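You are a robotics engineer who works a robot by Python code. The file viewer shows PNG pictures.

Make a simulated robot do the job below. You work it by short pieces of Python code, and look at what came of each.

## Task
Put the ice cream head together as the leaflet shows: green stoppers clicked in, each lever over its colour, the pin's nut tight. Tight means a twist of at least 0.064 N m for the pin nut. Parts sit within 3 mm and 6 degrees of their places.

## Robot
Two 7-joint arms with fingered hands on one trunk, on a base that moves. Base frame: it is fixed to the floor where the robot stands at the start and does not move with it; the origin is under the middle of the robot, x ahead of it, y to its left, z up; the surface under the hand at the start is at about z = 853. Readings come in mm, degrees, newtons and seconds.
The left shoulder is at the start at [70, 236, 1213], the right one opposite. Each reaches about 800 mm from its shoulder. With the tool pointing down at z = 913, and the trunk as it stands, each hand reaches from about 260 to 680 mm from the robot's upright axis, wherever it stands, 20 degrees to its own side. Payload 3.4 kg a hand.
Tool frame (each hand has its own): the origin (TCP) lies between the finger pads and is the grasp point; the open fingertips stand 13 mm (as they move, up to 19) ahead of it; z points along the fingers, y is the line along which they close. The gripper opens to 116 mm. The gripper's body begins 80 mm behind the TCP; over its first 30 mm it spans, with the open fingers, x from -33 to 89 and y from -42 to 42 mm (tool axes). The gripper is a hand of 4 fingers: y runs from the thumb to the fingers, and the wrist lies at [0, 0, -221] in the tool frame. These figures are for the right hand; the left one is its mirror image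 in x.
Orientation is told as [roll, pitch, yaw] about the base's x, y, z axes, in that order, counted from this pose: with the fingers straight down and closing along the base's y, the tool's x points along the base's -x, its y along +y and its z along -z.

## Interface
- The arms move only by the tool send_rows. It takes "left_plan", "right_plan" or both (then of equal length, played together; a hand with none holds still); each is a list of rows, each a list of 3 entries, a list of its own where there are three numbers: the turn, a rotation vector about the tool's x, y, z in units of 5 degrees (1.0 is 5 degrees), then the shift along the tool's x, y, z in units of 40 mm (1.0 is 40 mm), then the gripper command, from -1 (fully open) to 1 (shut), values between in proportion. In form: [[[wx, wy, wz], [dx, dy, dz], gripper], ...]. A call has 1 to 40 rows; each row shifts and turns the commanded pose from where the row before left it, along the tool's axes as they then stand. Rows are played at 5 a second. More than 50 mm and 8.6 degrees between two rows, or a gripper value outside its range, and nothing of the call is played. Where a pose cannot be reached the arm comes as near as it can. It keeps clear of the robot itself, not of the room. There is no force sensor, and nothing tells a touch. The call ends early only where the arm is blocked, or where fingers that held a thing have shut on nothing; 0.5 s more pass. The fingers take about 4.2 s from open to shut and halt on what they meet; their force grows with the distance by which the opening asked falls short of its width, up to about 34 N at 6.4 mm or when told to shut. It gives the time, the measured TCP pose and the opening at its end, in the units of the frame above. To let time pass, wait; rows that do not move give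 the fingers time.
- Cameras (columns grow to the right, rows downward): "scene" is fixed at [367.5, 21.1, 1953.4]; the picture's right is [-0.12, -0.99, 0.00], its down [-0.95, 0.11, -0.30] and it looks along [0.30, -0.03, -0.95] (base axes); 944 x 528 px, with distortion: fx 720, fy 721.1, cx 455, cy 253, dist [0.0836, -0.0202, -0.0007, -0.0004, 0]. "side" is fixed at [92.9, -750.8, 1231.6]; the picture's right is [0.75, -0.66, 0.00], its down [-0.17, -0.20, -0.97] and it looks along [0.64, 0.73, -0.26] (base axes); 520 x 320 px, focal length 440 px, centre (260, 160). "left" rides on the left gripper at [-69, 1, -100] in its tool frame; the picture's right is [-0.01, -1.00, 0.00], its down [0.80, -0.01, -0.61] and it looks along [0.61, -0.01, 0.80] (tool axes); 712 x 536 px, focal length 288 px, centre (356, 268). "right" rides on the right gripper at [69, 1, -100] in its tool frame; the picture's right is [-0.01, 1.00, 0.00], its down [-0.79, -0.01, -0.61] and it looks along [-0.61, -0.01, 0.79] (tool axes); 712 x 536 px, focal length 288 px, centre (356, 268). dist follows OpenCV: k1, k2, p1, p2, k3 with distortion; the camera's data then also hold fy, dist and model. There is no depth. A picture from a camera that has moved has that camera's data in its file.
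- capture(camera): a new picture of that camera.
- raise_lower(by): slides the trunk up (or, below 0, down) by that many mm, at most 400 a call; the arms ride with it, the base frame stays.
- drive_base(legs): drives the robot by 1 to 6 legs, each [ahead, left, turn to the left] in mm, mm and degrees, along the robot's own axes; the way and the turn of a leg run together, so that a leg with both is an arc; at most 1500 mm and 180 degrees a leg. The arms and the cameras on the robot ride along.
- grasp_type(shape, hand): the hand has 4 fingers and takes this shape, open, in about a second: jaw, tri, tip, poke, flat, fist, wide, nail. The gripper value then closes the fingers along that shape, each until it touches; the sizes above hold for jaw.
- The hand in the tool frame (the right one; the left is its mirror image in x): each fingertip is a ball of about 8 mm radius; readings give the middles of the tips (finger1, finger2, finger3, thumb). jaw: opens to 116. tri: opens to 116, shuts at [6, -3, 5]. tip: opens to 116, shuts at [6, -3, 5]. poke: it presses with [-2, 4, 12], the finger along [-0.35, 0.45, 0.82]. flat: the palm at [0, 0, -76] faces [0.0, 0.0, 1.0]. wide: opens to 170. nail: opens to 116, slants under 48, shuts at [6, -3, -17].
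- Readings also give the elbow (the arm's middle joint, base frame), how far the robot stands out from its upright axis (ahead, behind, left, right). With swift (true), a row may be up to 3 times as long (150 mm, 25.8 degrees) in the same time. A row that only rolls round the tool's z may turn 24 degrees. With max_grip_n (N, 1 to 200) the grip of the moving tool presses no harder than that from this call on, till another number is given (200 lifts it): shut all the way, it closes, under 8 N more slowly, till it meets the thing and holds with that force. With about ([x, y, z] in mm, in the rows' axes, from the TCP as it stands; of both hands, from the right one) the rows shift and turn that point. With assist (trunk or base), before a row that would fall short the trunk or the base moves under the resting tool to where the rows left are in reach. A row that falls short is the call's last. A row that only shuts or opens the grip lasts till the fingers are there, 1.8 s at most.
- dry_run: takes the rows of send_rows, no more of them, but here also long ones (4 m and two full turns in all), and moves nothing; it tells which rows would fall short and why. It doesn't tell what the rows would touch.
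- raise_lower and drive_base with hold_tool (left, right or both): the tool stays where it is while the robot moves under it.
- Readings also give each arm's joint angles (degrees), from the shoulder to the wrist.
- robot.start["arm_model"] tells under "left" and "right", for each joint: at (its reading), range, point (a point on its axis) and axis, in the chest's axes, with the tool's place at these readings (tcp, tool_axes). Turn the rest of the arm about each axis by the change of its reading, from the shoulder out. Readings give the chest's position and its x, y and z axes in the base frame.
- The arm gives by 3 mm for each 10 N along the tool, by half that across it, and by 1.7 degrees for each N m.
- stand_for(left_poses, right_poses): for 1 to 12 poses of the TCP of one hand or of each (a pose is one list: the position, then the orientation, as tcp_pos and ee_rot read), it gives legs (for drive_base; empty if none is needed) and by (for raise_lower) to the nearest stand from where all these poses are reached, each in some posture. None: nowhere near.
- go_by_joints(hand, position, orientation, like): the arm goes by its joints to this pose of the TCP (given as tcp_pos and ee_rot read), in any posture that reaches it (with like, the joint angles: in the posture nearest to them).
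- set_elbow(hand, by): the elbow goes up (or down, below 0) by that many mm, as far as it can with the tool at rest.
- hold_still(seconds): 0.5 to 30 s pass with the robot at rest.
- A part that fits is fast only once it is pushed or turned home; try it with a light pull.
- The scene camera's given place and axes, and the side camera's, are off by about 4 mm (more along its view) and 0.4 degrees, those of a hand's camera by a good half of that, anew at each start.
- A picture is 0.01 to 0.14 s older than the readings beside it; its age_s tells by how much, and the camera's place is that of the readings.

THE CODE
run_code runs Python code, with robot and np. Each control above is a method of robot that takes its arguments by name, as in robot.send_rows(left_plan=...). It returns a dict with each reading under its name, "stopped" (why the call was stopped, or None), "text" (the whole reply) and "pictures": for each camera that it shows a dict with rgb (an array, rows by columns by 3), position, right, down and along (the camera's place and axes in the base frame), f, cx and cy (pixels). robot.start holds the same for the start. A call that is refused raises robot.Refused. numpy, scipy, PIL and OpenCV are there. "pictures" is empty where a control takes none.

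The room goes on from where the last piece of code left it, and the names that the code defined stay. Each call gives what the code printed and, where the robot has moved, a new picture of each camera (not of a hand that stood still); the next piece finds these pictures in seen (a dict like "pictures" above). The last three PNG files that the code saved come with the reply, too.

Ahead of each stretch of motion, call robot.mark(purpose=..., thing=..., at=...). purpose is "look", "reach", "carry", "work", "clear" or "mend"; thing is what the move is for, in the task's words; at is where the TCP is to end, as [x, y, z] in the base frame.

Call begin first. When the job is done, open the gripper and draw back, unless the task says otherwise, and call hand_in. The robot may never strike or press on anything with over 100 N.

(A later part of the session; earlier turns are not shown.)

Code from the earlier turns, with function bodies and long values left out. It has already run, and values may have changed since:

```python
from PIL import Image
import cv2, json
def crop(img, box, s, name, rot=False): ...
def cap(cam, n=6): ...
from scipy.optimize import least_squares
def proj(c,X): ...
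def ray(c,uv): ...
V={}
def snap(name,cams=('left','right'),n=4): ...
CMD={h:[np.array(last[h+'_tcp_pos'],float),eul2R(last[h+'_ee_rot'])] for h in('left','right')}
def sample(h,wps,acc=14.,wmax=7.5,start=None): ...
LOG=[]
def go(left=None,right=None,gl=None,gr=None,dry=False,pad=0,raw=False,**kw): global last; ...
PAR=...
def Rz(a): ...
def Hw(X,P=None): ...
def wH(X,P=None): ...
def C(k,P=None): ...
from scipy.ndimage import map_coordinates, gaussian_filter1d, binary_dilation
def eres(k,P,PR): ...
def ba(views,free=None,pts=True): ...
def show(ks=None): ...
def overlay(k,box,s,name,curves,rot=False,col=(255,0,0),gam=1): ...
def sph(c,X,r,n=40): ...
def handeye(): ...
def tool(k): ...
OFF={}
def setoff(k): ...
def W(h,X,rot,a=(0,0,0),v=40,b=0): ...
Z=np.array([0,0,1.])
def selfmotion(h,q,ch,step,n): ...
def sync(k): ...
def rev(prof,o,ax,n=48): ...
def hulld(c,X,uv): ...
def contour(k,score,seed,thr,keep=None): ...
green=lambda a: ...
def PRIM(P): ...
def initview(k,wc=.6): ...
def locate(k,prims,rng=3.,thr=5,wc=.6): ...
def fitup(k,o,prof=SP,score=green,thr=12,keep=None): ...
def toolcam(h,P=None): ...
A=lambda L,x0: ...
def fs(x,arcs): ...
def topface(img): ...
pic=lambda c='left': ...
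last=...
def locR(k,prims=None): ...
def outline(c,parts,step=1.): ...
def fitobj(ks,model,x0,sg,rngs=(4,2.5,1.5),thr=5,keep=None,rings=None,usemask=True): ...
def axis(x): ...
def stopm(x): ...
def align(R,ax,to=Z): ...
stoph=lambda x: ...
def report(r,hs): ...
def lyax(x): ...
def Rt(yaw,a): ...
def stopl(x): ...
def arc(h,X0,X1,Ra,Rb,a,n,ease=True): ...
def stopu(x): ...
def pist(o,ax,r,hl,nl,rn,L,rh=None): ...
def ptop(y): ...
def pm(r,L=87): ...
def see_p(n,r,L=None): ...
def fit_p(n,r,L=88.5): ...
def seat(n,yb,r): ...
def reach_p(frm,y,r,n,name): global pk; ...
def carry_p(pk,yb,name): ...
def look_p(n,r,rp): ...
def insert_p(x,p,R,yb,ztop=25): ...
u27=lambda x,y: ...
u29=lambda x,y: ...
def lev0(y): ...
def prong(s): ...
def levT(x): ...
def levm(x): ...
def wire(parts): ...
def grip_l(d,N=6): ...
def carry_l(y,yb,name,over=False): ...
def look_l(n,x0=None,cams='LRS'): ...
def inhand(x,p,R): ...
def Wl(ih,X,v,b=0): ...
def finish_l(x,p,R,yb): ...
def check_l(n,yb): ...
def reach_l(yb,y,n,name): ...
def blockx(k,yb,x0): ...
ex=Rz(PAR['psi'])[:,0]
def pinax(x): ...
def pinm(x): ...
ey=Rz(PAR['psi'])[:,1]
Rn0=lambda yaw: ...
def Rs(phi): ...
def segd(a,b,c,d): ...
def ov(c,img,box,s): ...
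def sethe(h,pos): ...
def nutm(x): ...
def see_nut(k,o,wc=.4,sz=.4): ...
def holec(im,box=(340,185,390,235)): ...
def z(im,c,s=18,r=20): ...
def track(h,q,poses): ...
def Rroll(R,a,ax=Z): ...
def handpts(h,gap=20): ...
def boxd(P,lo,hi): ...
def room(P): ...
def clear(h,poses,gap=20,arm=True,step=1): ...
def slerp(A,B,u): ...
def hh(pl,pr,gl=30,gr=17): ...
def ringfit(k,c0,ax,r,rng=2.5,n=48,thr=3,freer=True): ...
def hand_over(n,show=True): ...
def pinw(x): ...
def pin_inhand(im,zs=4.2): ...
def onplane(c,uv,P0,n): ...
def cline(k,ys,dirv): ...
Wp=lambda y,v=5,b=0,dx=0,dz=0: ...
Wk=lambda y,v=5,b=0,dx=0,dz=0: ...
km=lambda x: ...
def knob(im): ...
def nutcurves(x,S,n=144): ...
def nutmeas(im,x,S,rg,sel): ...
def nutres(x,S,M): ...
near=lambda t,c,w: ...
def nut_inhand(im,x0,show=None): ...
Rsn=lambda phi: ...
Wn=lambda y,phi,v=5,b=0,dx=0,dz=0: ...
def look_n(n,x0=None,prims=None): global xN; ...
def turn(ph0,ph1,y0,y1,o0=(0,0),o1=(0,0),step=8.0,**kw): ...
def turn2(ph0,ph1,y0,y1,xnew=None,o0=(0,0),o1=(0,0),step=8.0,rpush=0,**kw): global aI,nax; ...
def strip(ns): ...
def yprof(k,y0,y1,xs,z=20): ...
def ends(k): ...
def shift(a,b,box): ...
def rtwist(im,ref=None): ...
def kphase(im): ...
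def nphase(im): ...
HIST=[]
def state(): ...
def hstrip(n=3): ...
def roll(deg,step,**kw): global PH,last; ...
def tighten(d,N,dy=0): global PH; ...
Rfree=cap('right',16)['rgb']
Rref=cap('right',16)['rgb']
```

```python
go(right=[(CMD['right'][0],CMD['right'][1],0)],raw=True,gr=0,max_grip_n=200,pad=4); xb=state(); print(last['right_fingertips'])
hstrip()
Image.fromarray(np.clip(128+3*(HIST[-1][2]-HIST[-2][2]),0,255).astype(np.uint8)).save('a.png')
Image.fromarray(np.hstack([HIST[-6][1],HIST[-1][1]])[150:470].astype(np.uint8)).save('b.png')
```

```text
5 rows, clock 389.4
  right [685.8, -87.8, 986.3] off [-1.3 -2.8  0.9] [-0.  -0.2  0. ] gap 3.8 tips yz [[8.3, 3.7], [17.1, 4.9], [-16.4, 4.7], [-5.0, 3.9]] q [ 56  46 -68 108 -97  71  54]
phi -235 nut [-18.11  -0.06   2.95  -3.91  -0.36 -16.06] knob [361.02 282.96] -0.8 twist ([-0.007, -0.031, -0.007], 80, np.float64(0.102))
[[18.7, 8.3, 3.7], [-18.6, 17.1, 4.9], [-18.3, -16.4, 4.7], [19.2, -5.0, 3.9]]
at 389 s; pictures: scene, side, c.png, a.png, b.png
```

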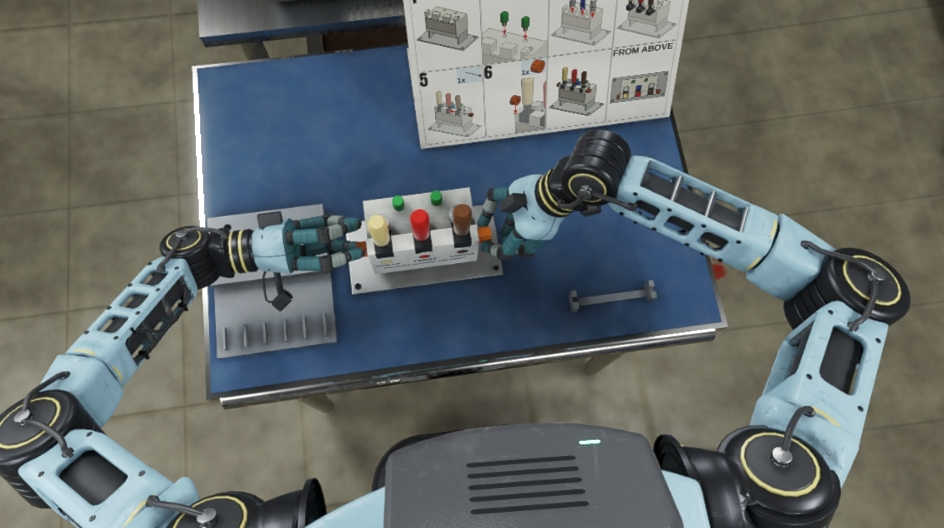

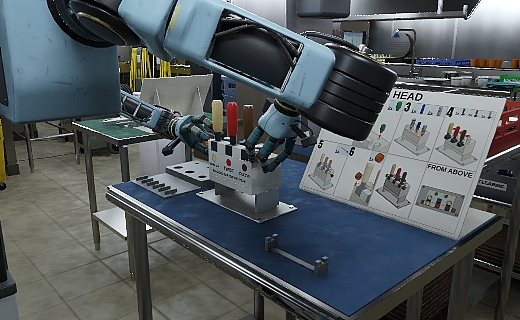

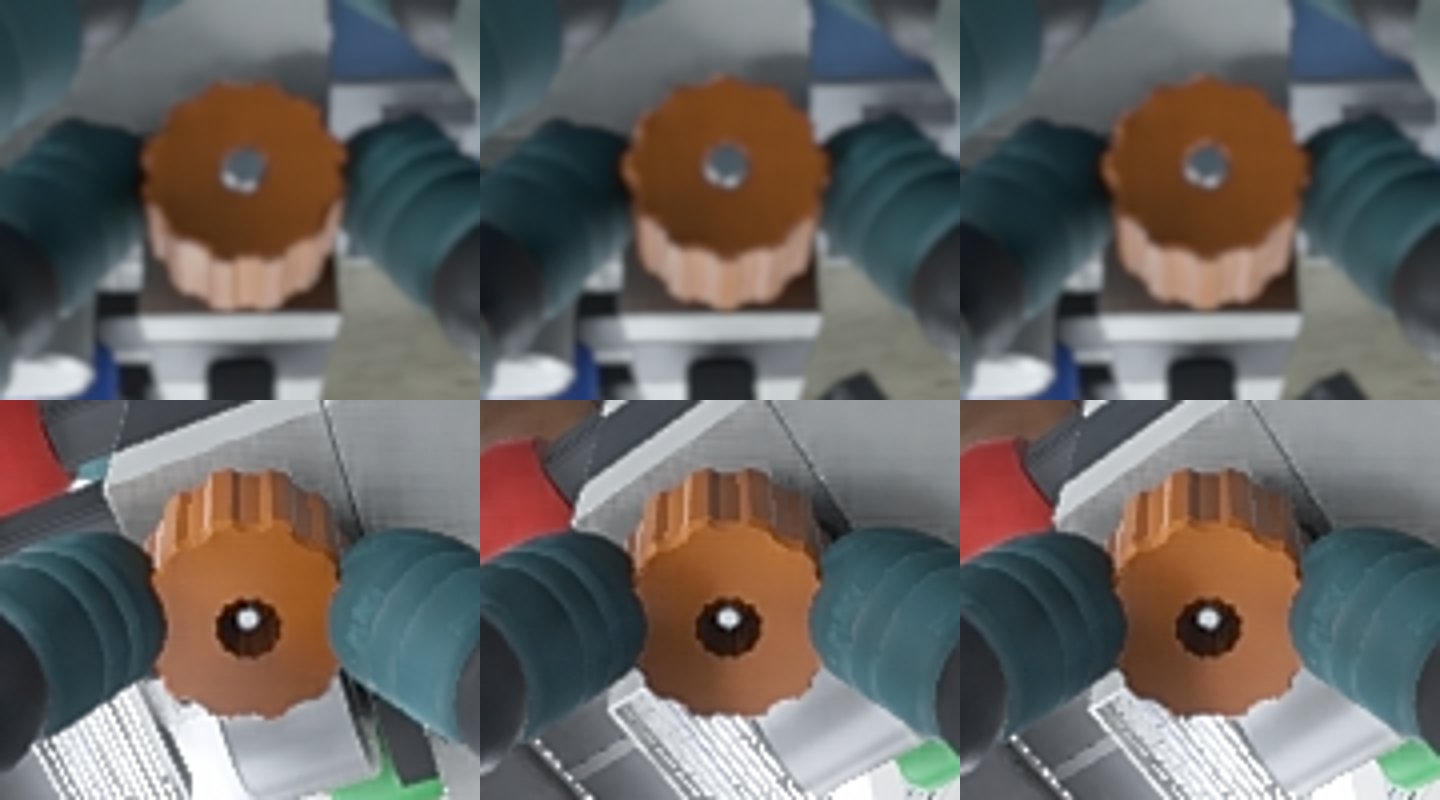

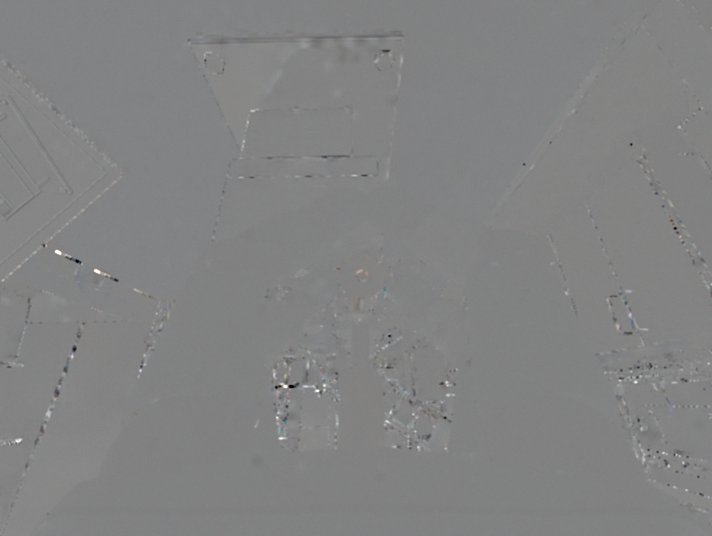

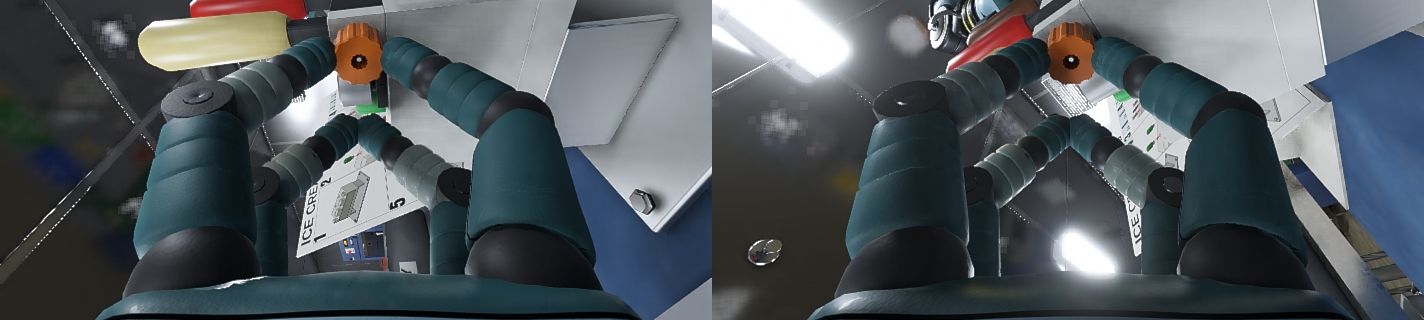

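```python
def sh(a,b,box):
    try: return shift(a,b,box).round(2).tolist()
    except Exception: return None
Rs_=[('6',V['R66']['rgb']),('6',V['R68']['rgb']),('7',V['R69']['rgb']),('9',V['R70']['rgb']),('9',HIST[-7][2]),('9t',HIST[-6][2]),('18',HIST[-5][2]),('22',HIST[-4][2]),('22 new',HIST[-3][2]),('200',HIST[-1][2])]
for n,im in Rs_: print('R',n,[np.round(sh(Rs_[0][1],im,b),2) for b in((495,235,535,258),(385,205,425,235),(300,208,335,232),(452,330,475,352),(250,330,272,352))])
Ls_=[('4',V['L66']['rgb']),('4',V['L68']['rgb']),('7',V['L69']['rgb']),('9',V['L70']['rgb']),('9',HIST[-7][1]),('9t',HIST[-6][1]),('18',HIST[-5][1]),('18',HIST[-1][1])]
def tile(L,box,s): return np.hstack([np.array(Image.fromarray((255*(im/255)**.6).astype(np.uint8)).crop(box).resize((int((box[2]-box[0])*s),int((box[3]-box[1])*s)),Image.BICUBIC)) for n,im in L])
Image.fromarray(np.vstack([tile([Ls_[i] for i in(1,5,6)],(240,240,480,380),2),tile([Rs_[i] for i in(0,6,9)],(240,170,480,380),2)])).save('a.png')
for c_,r in LOG:
    if 18<r['clock']<33 or 160<r['clock']<170: print(r['clock'],r['left_finger_gap'],r['left_fingertips'],[l for l in r['text'].split('\n') if ':' not in l or 'grip' in l or 'squee' in l])
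print(last['text'][-400:])
```

```text
R 6 [array([-0.,  0.]), array([-0.,  0.]), array([0., 0.]), array([-0.,  0.]), array([-0.,  0.])]
R 6 [array([-0.03, -0.  ]), array([0.03, 0.04]), array([ 0.03, -0.06]), array([-0.04, -0.06]), array([-0.2 ,  0.44])]
R 7 [array([-2.43, -0.26]), array([-1.47, -0.36]), array([-2.58, -0.16]), array([-0.88,  1.28]), array([-1.98,  1.8 ])]
R 9 [array([-2.45, -0.26]), array([-1.08, -0.63]), array([-0.18, -0.63]), array([-0.84,  0.87]), array([ 0.94, -1.35])]
R 9 [array([-2.48, -0.26]), array([-1.16, -0.54]), array([-0.42, -0.36]), array([-0.85,  1.5 ]), array([-0.39,  0.15])]
R 9t [array([1.13, 0.18]), array([0.36, 0.32]), array([-0.22,  0.03]), array([ 0.52, -0.59]), array([0.04, 1.31])]
R 18 [array([1.13, 0.18]), array([0.39, 0.31]), array([-0.24,  0.03]), array([0.97, 0.16]), array([ 0.13, -0.79])]
R 22 [array([-0.96, -0.12]), array([-0.51, -0.29]), array([-0.31,  0.01]), array([-0.08,  2.34]), array([ 0.07, -1.3 ])]
R 22 new [array([-0.78, -0.1 ]), array([-0.49, -0.06]), array([ 0.79, -0.85]), array([-0.26, -0.17]), array([ 0.24, -0.75])]
R 200 [array([-0.83, -0.08]), array([-0.17, -0.33]), array([ 0.98, -0.71]), array([-0.35, -0.26]), array([ 1.06, -2.17])]
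18.4 25.3 [[-19.5, 21.6, 5.3], [19.5, 21.4, 5.3], [18.9, -21.1, 5.2], [-19.2, -21.5, 4.8]] []
24.1 17.8 [[-18.9, 5.8, -2.3], [19.0, 12.9, 4.2], [19.4, -12.5, 3.6], [-19.6, -10.6, 2.4]] []
27.2 25.5 [[-18.3, 21.4, 4.6], [18.8, 22.1, 5.0], [19.0, -20.4, 5.9], [-19.1, -21.4, 5.5]] []
29.5 25.0 [[-18.3, 21.4, 4.6], [18.5, 21.0, 4.5], [19.0, -20.4, 5.9], [-19.1, -21.4, 5.5]] []
30.3 18.6 [[-19.0, 11.4, 2.2], [19.1, 16.3, 3.9], [18.6, -16.0, 3.6], [-19.8, -14.2, 2.9]] []
32.1 4.4 [[-18.9, 6.3, 4.1], [18.8, 15.0, 4.2], [19.2, -13.9, 4.3], [-18.7, -7.3, 4.6]] []
163.7 36.2 [[-18.1, 26.6, 5.4], [19.1, 25.9, 5.5], [19.7, -25.8, 4.3], [-19.2, -25.8, 4.7]] []
165.8 6.5 [[-19.2, 5.2, 3.9], [19.3, 19.7, 4.7], [18.6, -18.0, 4.9], [-18.9, -6.4, 4.2]] []
169.2 6.7 [[-19.2, 5.2, 3.9], [19.3, 19.7, 4.7], [18.6, -18.0, 4.9], [-18.9, -6.4, 4.2]] []
 [56.0, 45.5, -68.0, 108.0, -96.8, 70.6, 53.9]
right_elbow: [496.8, -430.8, 1173.1]
right joints allow a turn about the tool's z of: [120.0, -220.0]
trunk travel left (down, up): [-790.0, 150.0]
robot x, y, heading: [255.2, -20.5, 0.0]
stands out: [499.0, 263.0, 512.0, 484.0]
chest position: [251.9, -18.9, 1281.5]
chest axes: [[1.0, 0.0001, -0.0021], [-0.0001, 1.0, -0.0005], [0.0021, 0.0005, 1.0]]
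at 389 s; pictures: a.png
```

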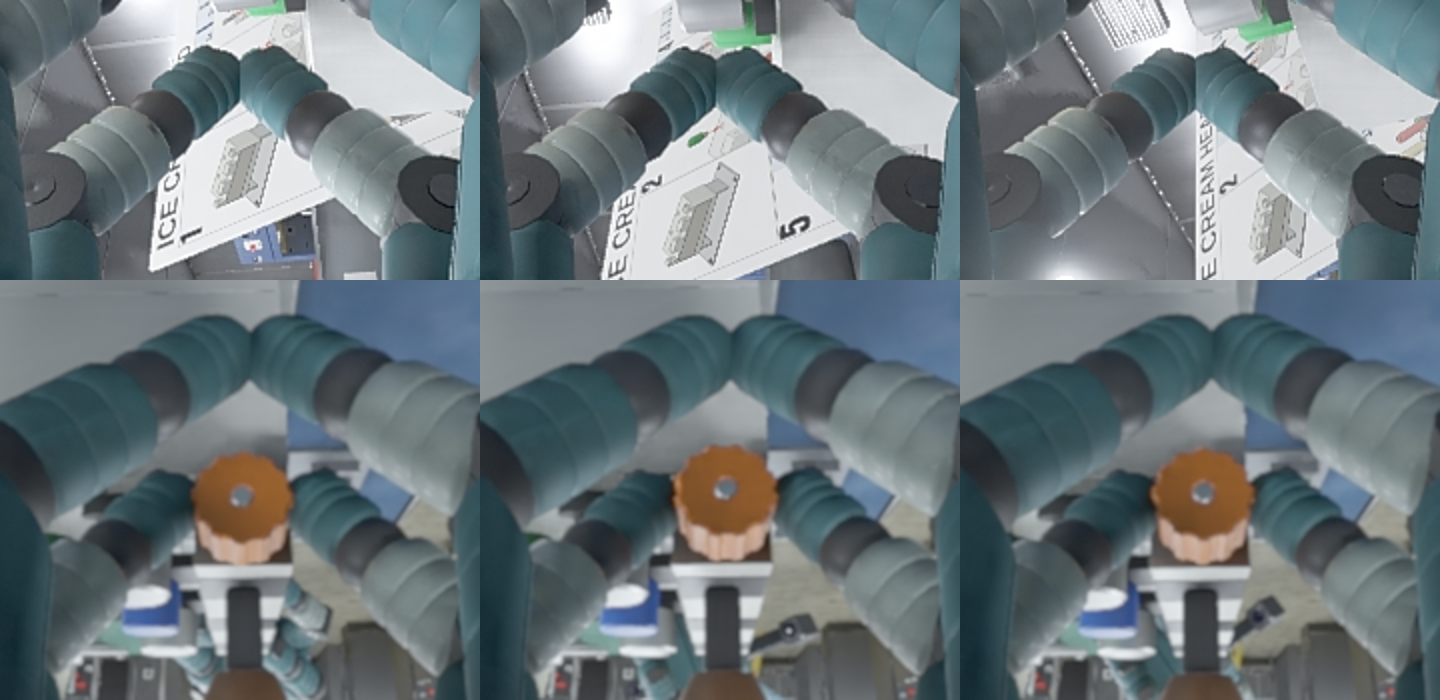

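```python
Rk2=Rt(90+PAR['psi'],85); aBr=np.array([19.1,.8,5.]); OFF['right']=(np.array([-1.3,-1.6,-.3]),OFF['right'][1])
wE=W('right',Hw([-33,-91.5,13.1]),Rk2,aBr,12); pr0,Rr0=CMD['right']
wr=[((pr0+wE[0])/2-ey*7,slerp(Rr0,wE[1],.5),26,30),(wE[0],wE[1],26,0)]
clear('right',sample('right',wr),29); go(right=wr,dry=True)
```

```text
right 11 {'head': (3, 0, 16), 'tops': (9, 0, 24), 'levers': (17, 9, 16), 'table': (70, 10, 50), 'tray': (250, 0, 24), 'stand': (72, 10, 50), 'board': (191, 9, 12)}
   q end [ 33.  48. -58.  89. -31.  56. -13.] min margin (37, np.float64(0.0))
11 rows every row is in reach
right fingertips at the last pose, as now bent (base frame): [[679.0, -73.0, 992.0], [670.0, -69.0, 1029.0], [704.0, -68.0, 1029.0], [692.0, -73.0, 991.0]]
at 389 s; pictures: scene, side
```

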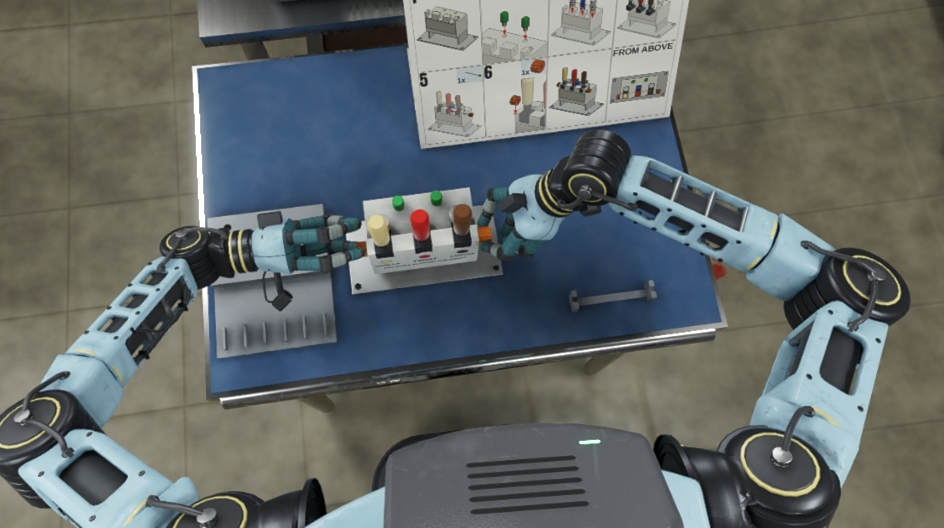

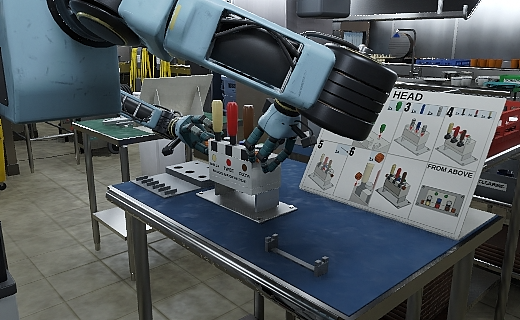

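```python
robot.mark(purpose='mend',thing="the pin's knob",at=wE[0].round().tolist())
go(gr=29,max_grip_n=20); go(right=wr)
snap('76',('right','side','scene'),4)
locate('R76',['tR','vFR','vBR','bR','l4F','l4B','l4R','l1F','l1B','l1R'],wc=.3); setoff('R76'); p,R=tool('R76'); print('pinch',wH(p+R@aBr))
overlay('R76',(256,110,476,300),5,'a.png',rev([(10.8,-79),(10.8,-95.7),(2.5,-95.7)],Hw([-33,0,13.1]),ey)+[sph(C('R76'),p+R@t,7.5) for t in V['R76']['tips']],gam=.7)
crop(V['S76']['rgb'],(440,190,560,280),9,'b.png')
```

```text
1 rows, clock 390.7
  right [685.8, -87.8, 986.4] off [-1.3 -2.8  1. ] [-0.  -0.2  0. ] gap 28.4 tips yz [[22.3, 3.2], [22.6, 4.3], [-23.0, 5.2], [-21.5, 3.9]] q [ 56  46 -68 108 -97  71  54]
11 rows, clock 393.5
  right [687.4, -77.3, 1009.8] off [-1.1 -3.5 -1. ] [ 0.1 -0.1  0. ] gap 28.0 tips yz [[22.2, 4.1], [22.6, 4.3], [-23.0, 5.2], [-21.5, 3.9]] q [ 24  43 -44  89 -43  61  -7]
R76 18 edge pts, px 0.47 [-0.44  0.98  0.05  0.04  0.02  0.04]
R76 tool [ 687.68  -76.59 1009.76] [  6.07 -85.11  85.14] minus cmd [-0.84 -2.8  -1.  ] [-0.08  0.02  0.06]
pinch [-32.75 -92.66  12.42]
at 394 s; pictures: scene, right, side, a.png, b.png
```

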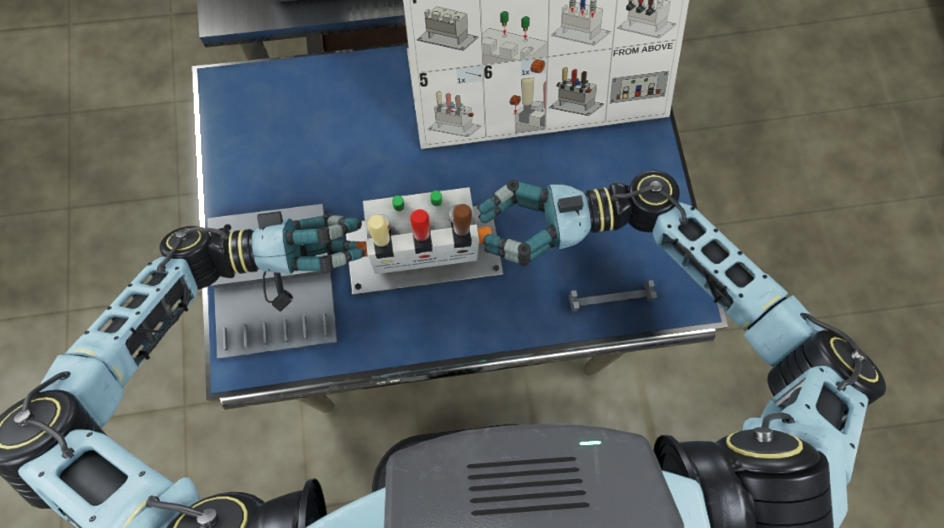

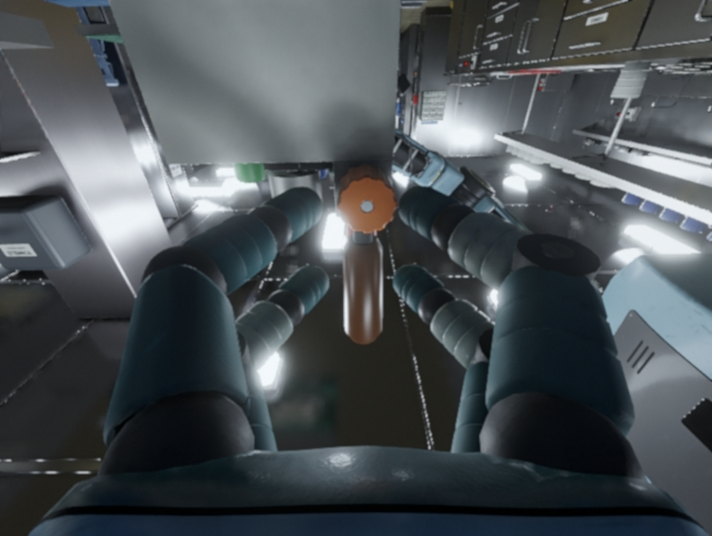

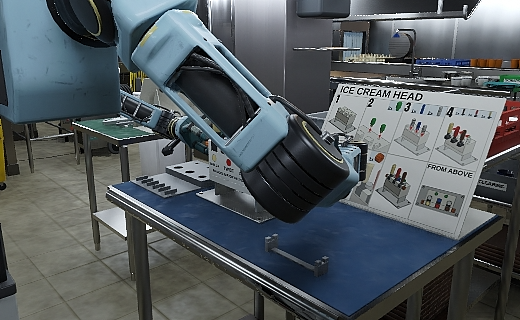

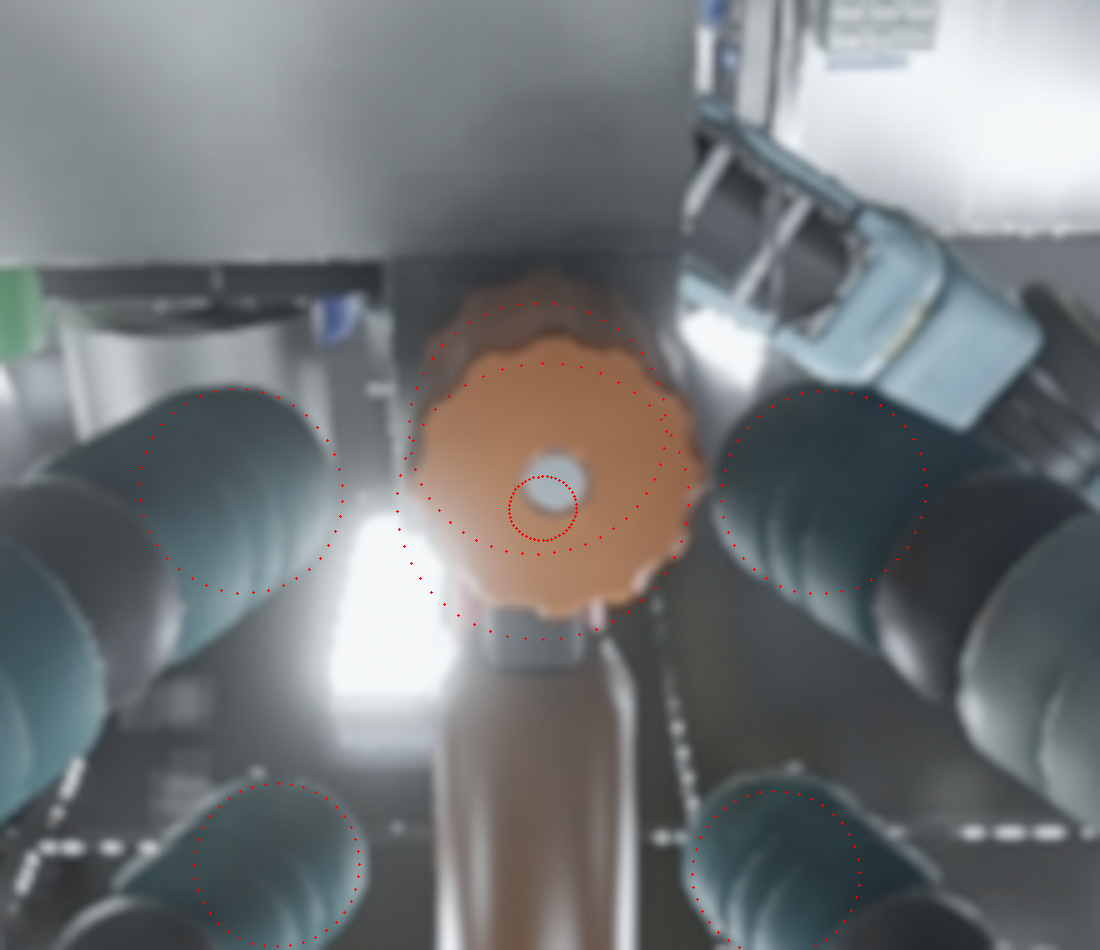

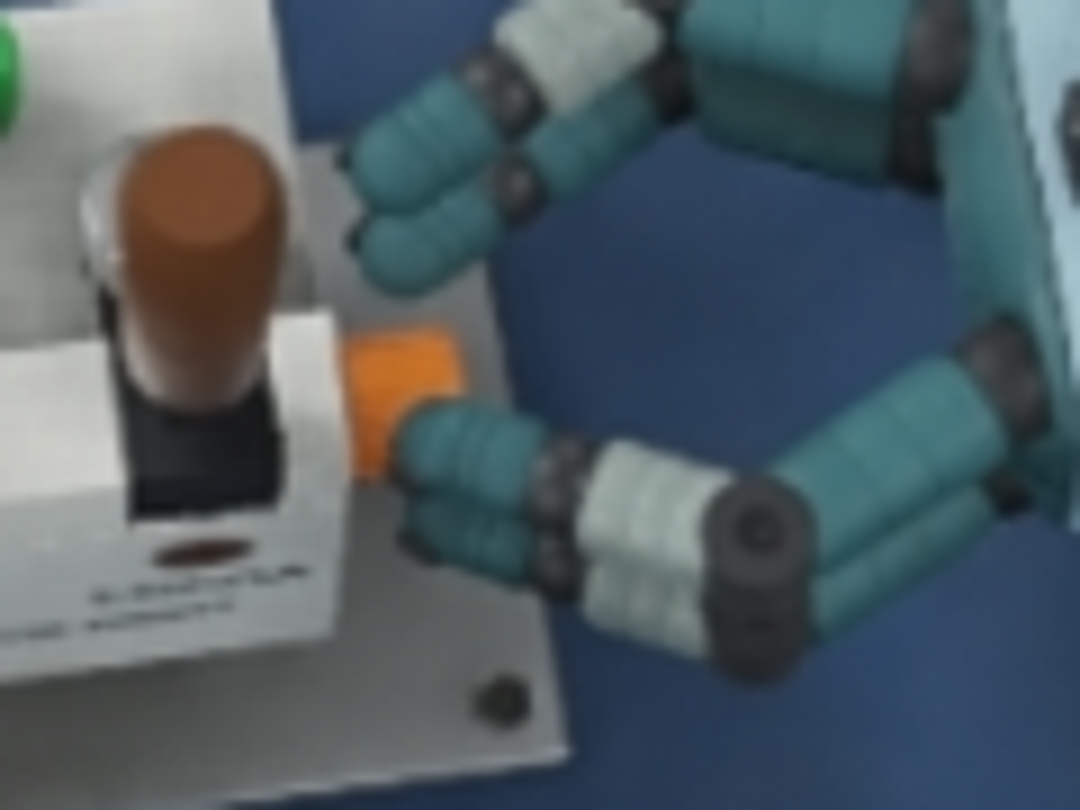

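```python
go(right=[(CMD['right'][0]+Rk2@[.4,1.1,2.7],None,1.5)]); Rfree=cap('right',16)['rgb']
go(gr=0,max_grip_n=20,pad=2); Rref=cap('right',16)['rgb']
def rtwist(im,ref=None):
    ref=Rref if ref is None else ref; g=lambda a:np.clip(255*(a.mean(2)/255)**.6,0,255).astype(np.uint8); c=C('R76')
    m=np.zeros(ref.shape[:2],np.uint8); m[8:130,425:705]=1; m[130:235,560:705]=1; m[8:470,8:105]=1
    P0=cv2.goodFeaturesToTrack(g(ref),120,.01,7,mask=m); P1,st,_=cv2.calcOpticalFlowPyrLK(g(ref),g(im),P0,None,winSize=(17,17),maxLevel=1,criteria=(3,50,.001))
    D=lambda P:np.array([ray(c,u)[1] for u in P[:,0]]); a,b=D(P0),D(P1)
    s=least_squares(lambda w:(b+np.cross(np.radians(w),b)-a).ravel()*288,np.zeros(3),loss='cauchy',f_scale=.1)
    return (Rz(PAR['psi']).T@s.x).round(3).tolist(),round(float(np.median(np.abs(s.fun))),3)
def knob(im):
    a=im[200:225,350:380]; w=((a[...,2]/(a[...,0]+1))-.7).clip(0,.3); yy,xx=np.mgrid[200:225,350:380]; return np.round([(w*xx).sum()/w.sum(),(w*yy).sum()/w.sum()],2)
def kphase(im):
    g=im[...,0]; cx,cy=knob(im); t=np.radians(np.linspace(-150,-30,121)); r=np.linspace(22,35,53)
    pr=map_coordinates(g,[cy+r[None]*np.sin(t)[:,None],cx+r[None]*np.cos(t)[:,None]],order=1); d=(-np.diff(pr,axis=1)).clip(0)**2; e=(d*r[1:]).sum(1)/d.sum(1); e=e-np.polyval(np.polyfit(t,e,3),t)
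    return round(np.degrees(np.angle((e*np.exp(12j*t)).sum()))/12,1)
print(rtwist(Rref,Rfree),last['right_fingertips']); xa=state()
robot.mark(purpose='work',thing="the pin's nut",at=CMD['left'][0].round().tolist())
roll(12,5); xb=state(); print(last['right_fingertips'],last['left_fingertips']); 
def hstrip(n=3):
    Image.fromarray(np.vstack([np.hstack([np.array(Image.fromarray((255*(h[i]/255)**.75).astype(np.uint8)).crop(b).resize((480,400),Image.BICUBIC)) for h in HIST[-n:]]) for i,b in((2,(304,158,424,258)),(1,(297,155,417,255)))])).save('c.png')
hstrip(2)
```

```text
3 rows, clock 394.7
  right [684.8, -72.7, 1009.9] off [-2.6 -1.5 -0.2] [ 0.1 -0.1  0.1] gap 28.0 tips yz [[22.2, 4.1], [22.6, 4.3], [-23.0, 5.2], [-21.5, 3.9]] q [ 23  43 -44  90 -43  60  -7]
3 rows, clock 396.6
  right [685.9, -72.0, 1009.5] off [-1.5 -0.8 -0.6] [ 0.1 -0.1  0.1] gap 11.2 tips yz [[15.2, 4.5], [5.4, 4.3], [-4.9, 3.1], [-13.8, 3.5]] q [ 23  43 -44  90 -43  60  -7]
([0.029, -0.002, 0.016], 0.074) [[19.5, 15.2, 4.5], [-19.1, 5.4, 4.3], [-18.7, -4.9, 3.1], [18.5, -13.8, 3.5]]
phi -235 nut [-17.67  -0.07   3.11  -4.13  -0.01 -12.96] knob [362.9 211.2] -2.4 twist ([0.001, -0.0, 0.0], 0.011)
4 rows, clock 398.0
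  left [696.5, 114.2, 1004.1] off [ 1.7  1.7 -0.7] [-0.   0.4  0. ] gap 12.5 tips yz [[15.2, 4.9], [5.2, 2.6], [-4.9, 2.9], [-14.9, 4.2]] q [ 42  56 -75  80  -8  66  12]
phi -223 nut [-17.99  -0.04   2.67  -3.97  -0.22 -17.  ] knob [362.56 211.62] -5.8 twist ([0.022, -0.137, 0.001], 0.064)
[[19.5, 15.2, 4.5], [-19.1, 5.4, 4.3], [-18.7, -4.9, 3.1], [18.1, -13.5, 4.1]] [[-18.9, 15.2, 4.9], [18.7, 5.2, 2.6], [18.7, -4.9, 2.9], [-19.1, -14.9, 4.2]]
at 398 s; pictures: scene, right, left, side, c.png
```

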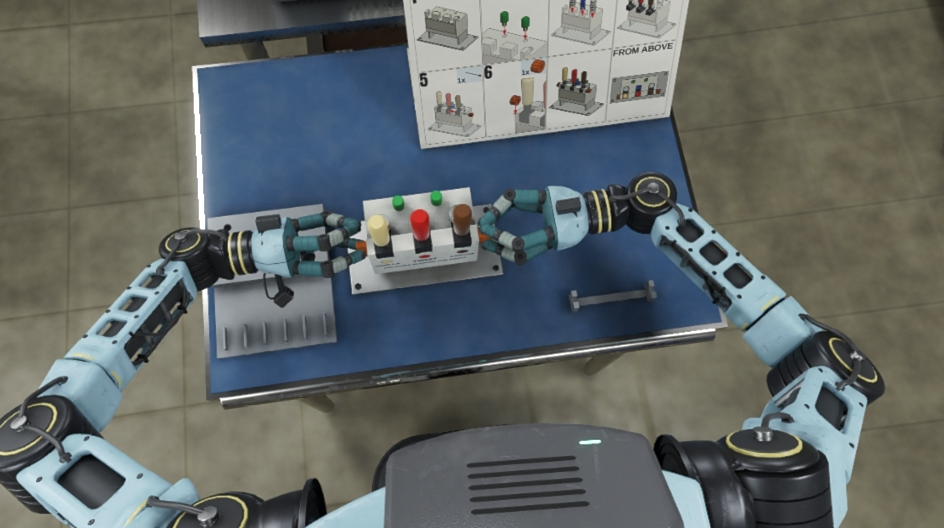

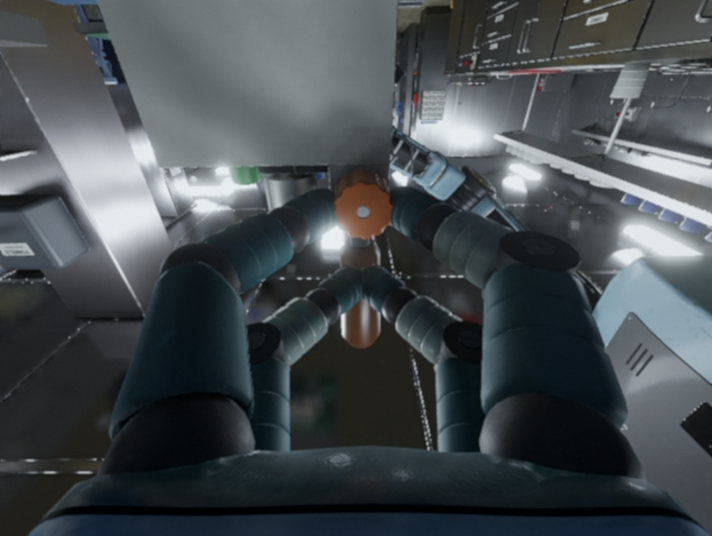

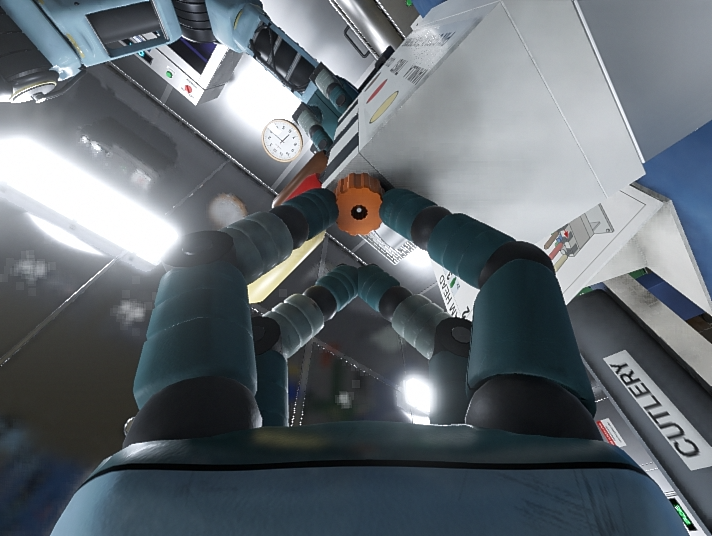

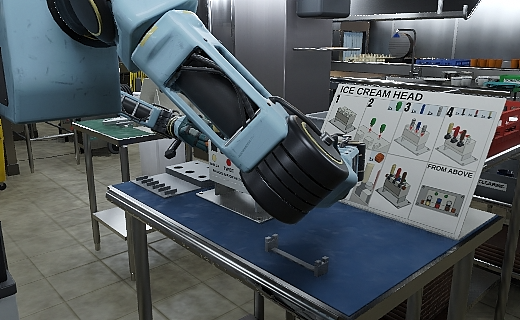

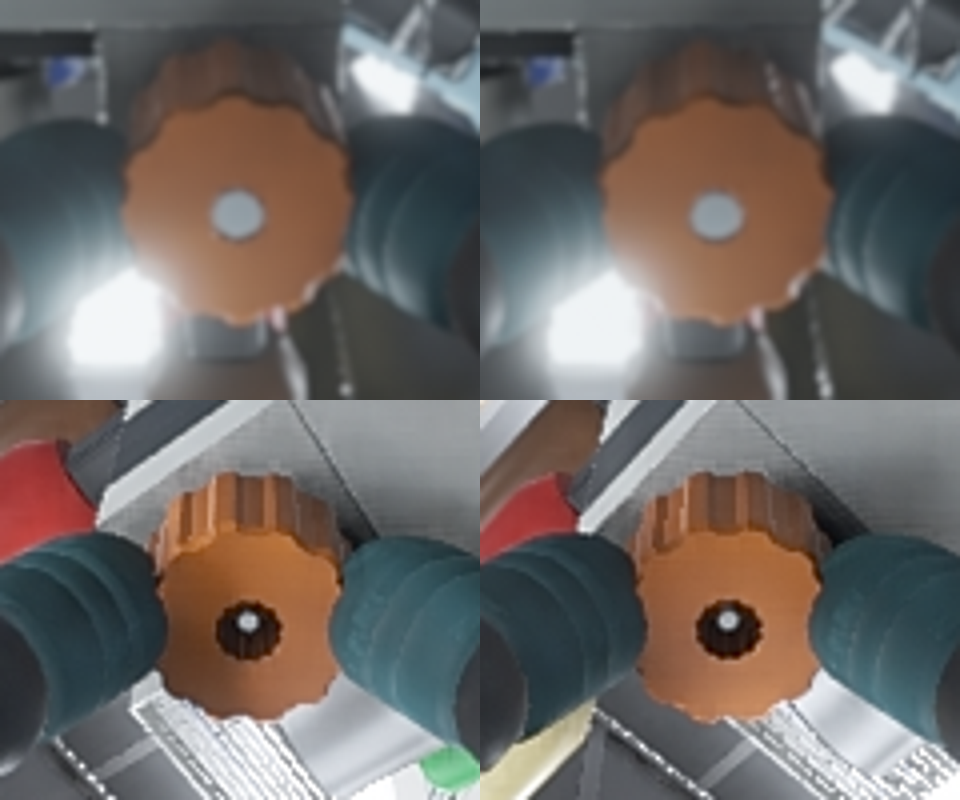

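```python
def lat(im):
    w=rtwist(im,Rfree)[0]; o=[]
    for box,X in(((375,60,410,125),Hw([-45,-78,-20])),((125,60,165,150),Hw([45,-78,-15])),((300,150,330,172),Hw([-15,-78,0]))):
        c=C('R76'); d=X-c['position']; pr=proj(c,c['position']+d-np.cross(np.radians(Rz(PAR['psi'])@np.array(w)),d))-proj(c,X)
        A=Rfree[box[1]:box[3],box[0]:box[2]].mean(2);B=im[box[1]:box[3],box[0]:box[2]].mean(2); ax_=0 if len(o)==2 else 1
        g=np.gradient((A+B)/2,axis=ax_); m=np.abs(g)>.4*np.abs(g).max(); s=-((B-A-np.median(B-A))*g)[m].sum()/(g*g)[m].sum(); o.append(round(s-pr[1-ax_],2))
    return w,o
print(lat(Rref),lat(HIST[-1][2]))
roll(8,4); xb=state(); print(lat(HIST[-1][2])); hstrip(3)
```

```text
([0.029, -0.002, 0.016], [np.float64(0.52), np.float64(-0.5), np.float64(0.84)]) ([0.06, -0.141, 0.011], [np.float64(0.28), np.float64(0.24), np.float64(1.11)])
3 rows, clock 399.1
  left [694.1, 113.9, 1005.6] off [ 1.3  1.5 -1. ] [ 0.1  0.4 -0.1] gap 12.5 tips yz [[15.2, 4.9], [5.2, 2.6], [-4.9, 2.9], [-14.9, 4.2]] q [ 41  56 -73  81 -10  66   5]
phi -215 nut [-18.31  -0.02   1.91  -3.57  -0.52  12.14] knob [362.59 211.66] -7.8 twist ([0.013, -0.191, 0.002], 0.057)
([0.049, -0.194, 0.008], [np.float64(0.17), np.float64(0.6), np.float64(1.0)])
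at 399 s; pictures: scene, left, side, c.png
```

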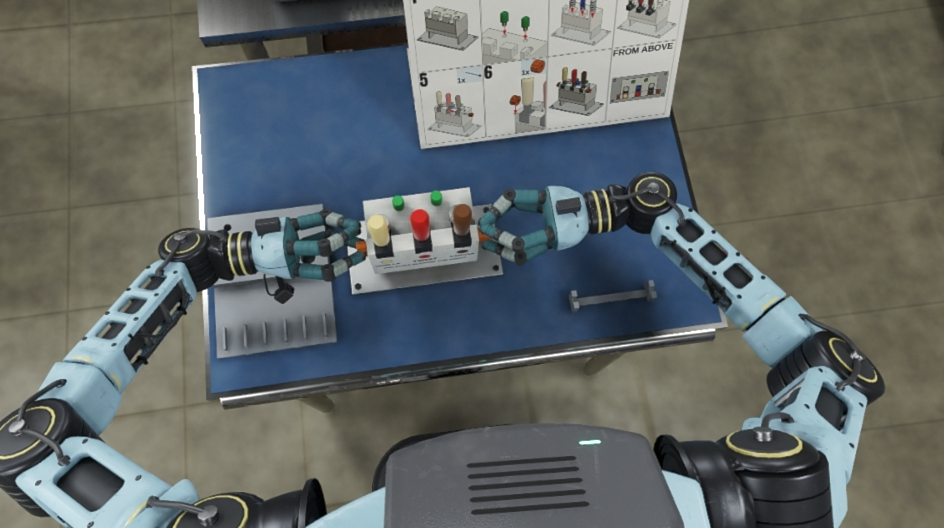

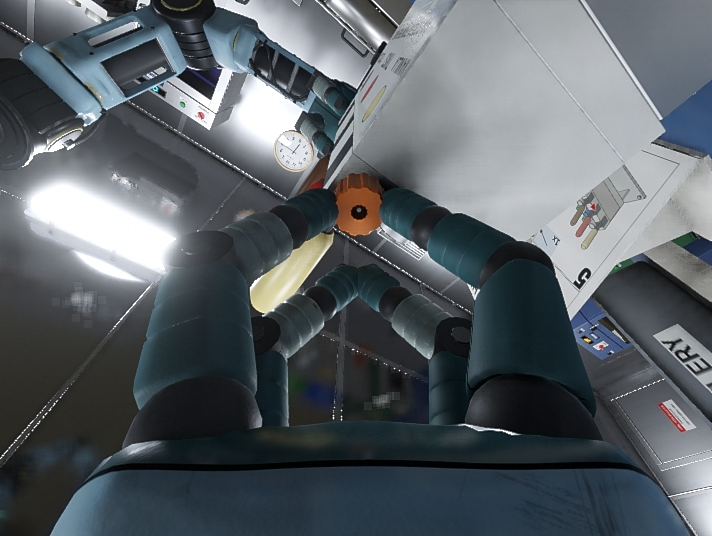

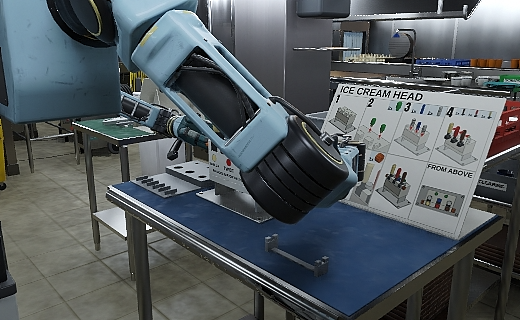

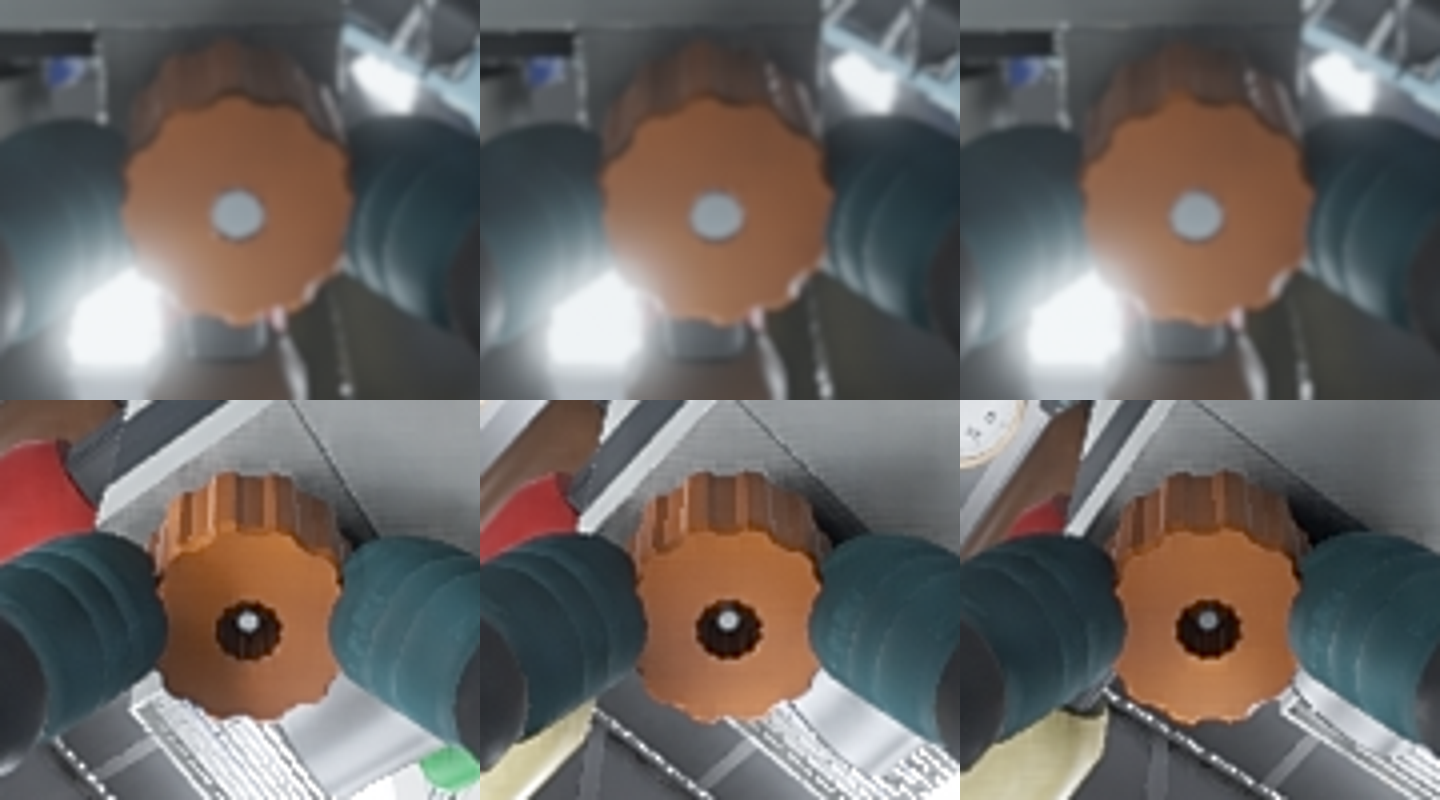

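```python
roll(9,4.5); xb=state(); print(lat(HIST[-1][2])); hstrip(3)
```

```text
3 rows, clock 400.2
  left [691.8, 113.3, 1008.0] off [ 1.6  0.9 -0.2] [-0.2  0.4 -0.1] gap 12.5 tips yz [[15.2, 4.9], [5.2, 2.6], [-4.9, 2.9], [-14.9, 4.2]] q [ 40  56 -71  82 -10  66  -4]
phi -206 nut [-18.24   0.03   2.1   -3.89  -0.57 -18.12] knob [362.44 211.64] -9.3 twist ([0.005, -0.236, -0.014], 0.06)
([0.037, -0.23, -0.003], [np.float64(0.19), np.float64(0.65), np.float64(0.81)])
at 400 s; pictures: scene, left, side, c.png
```

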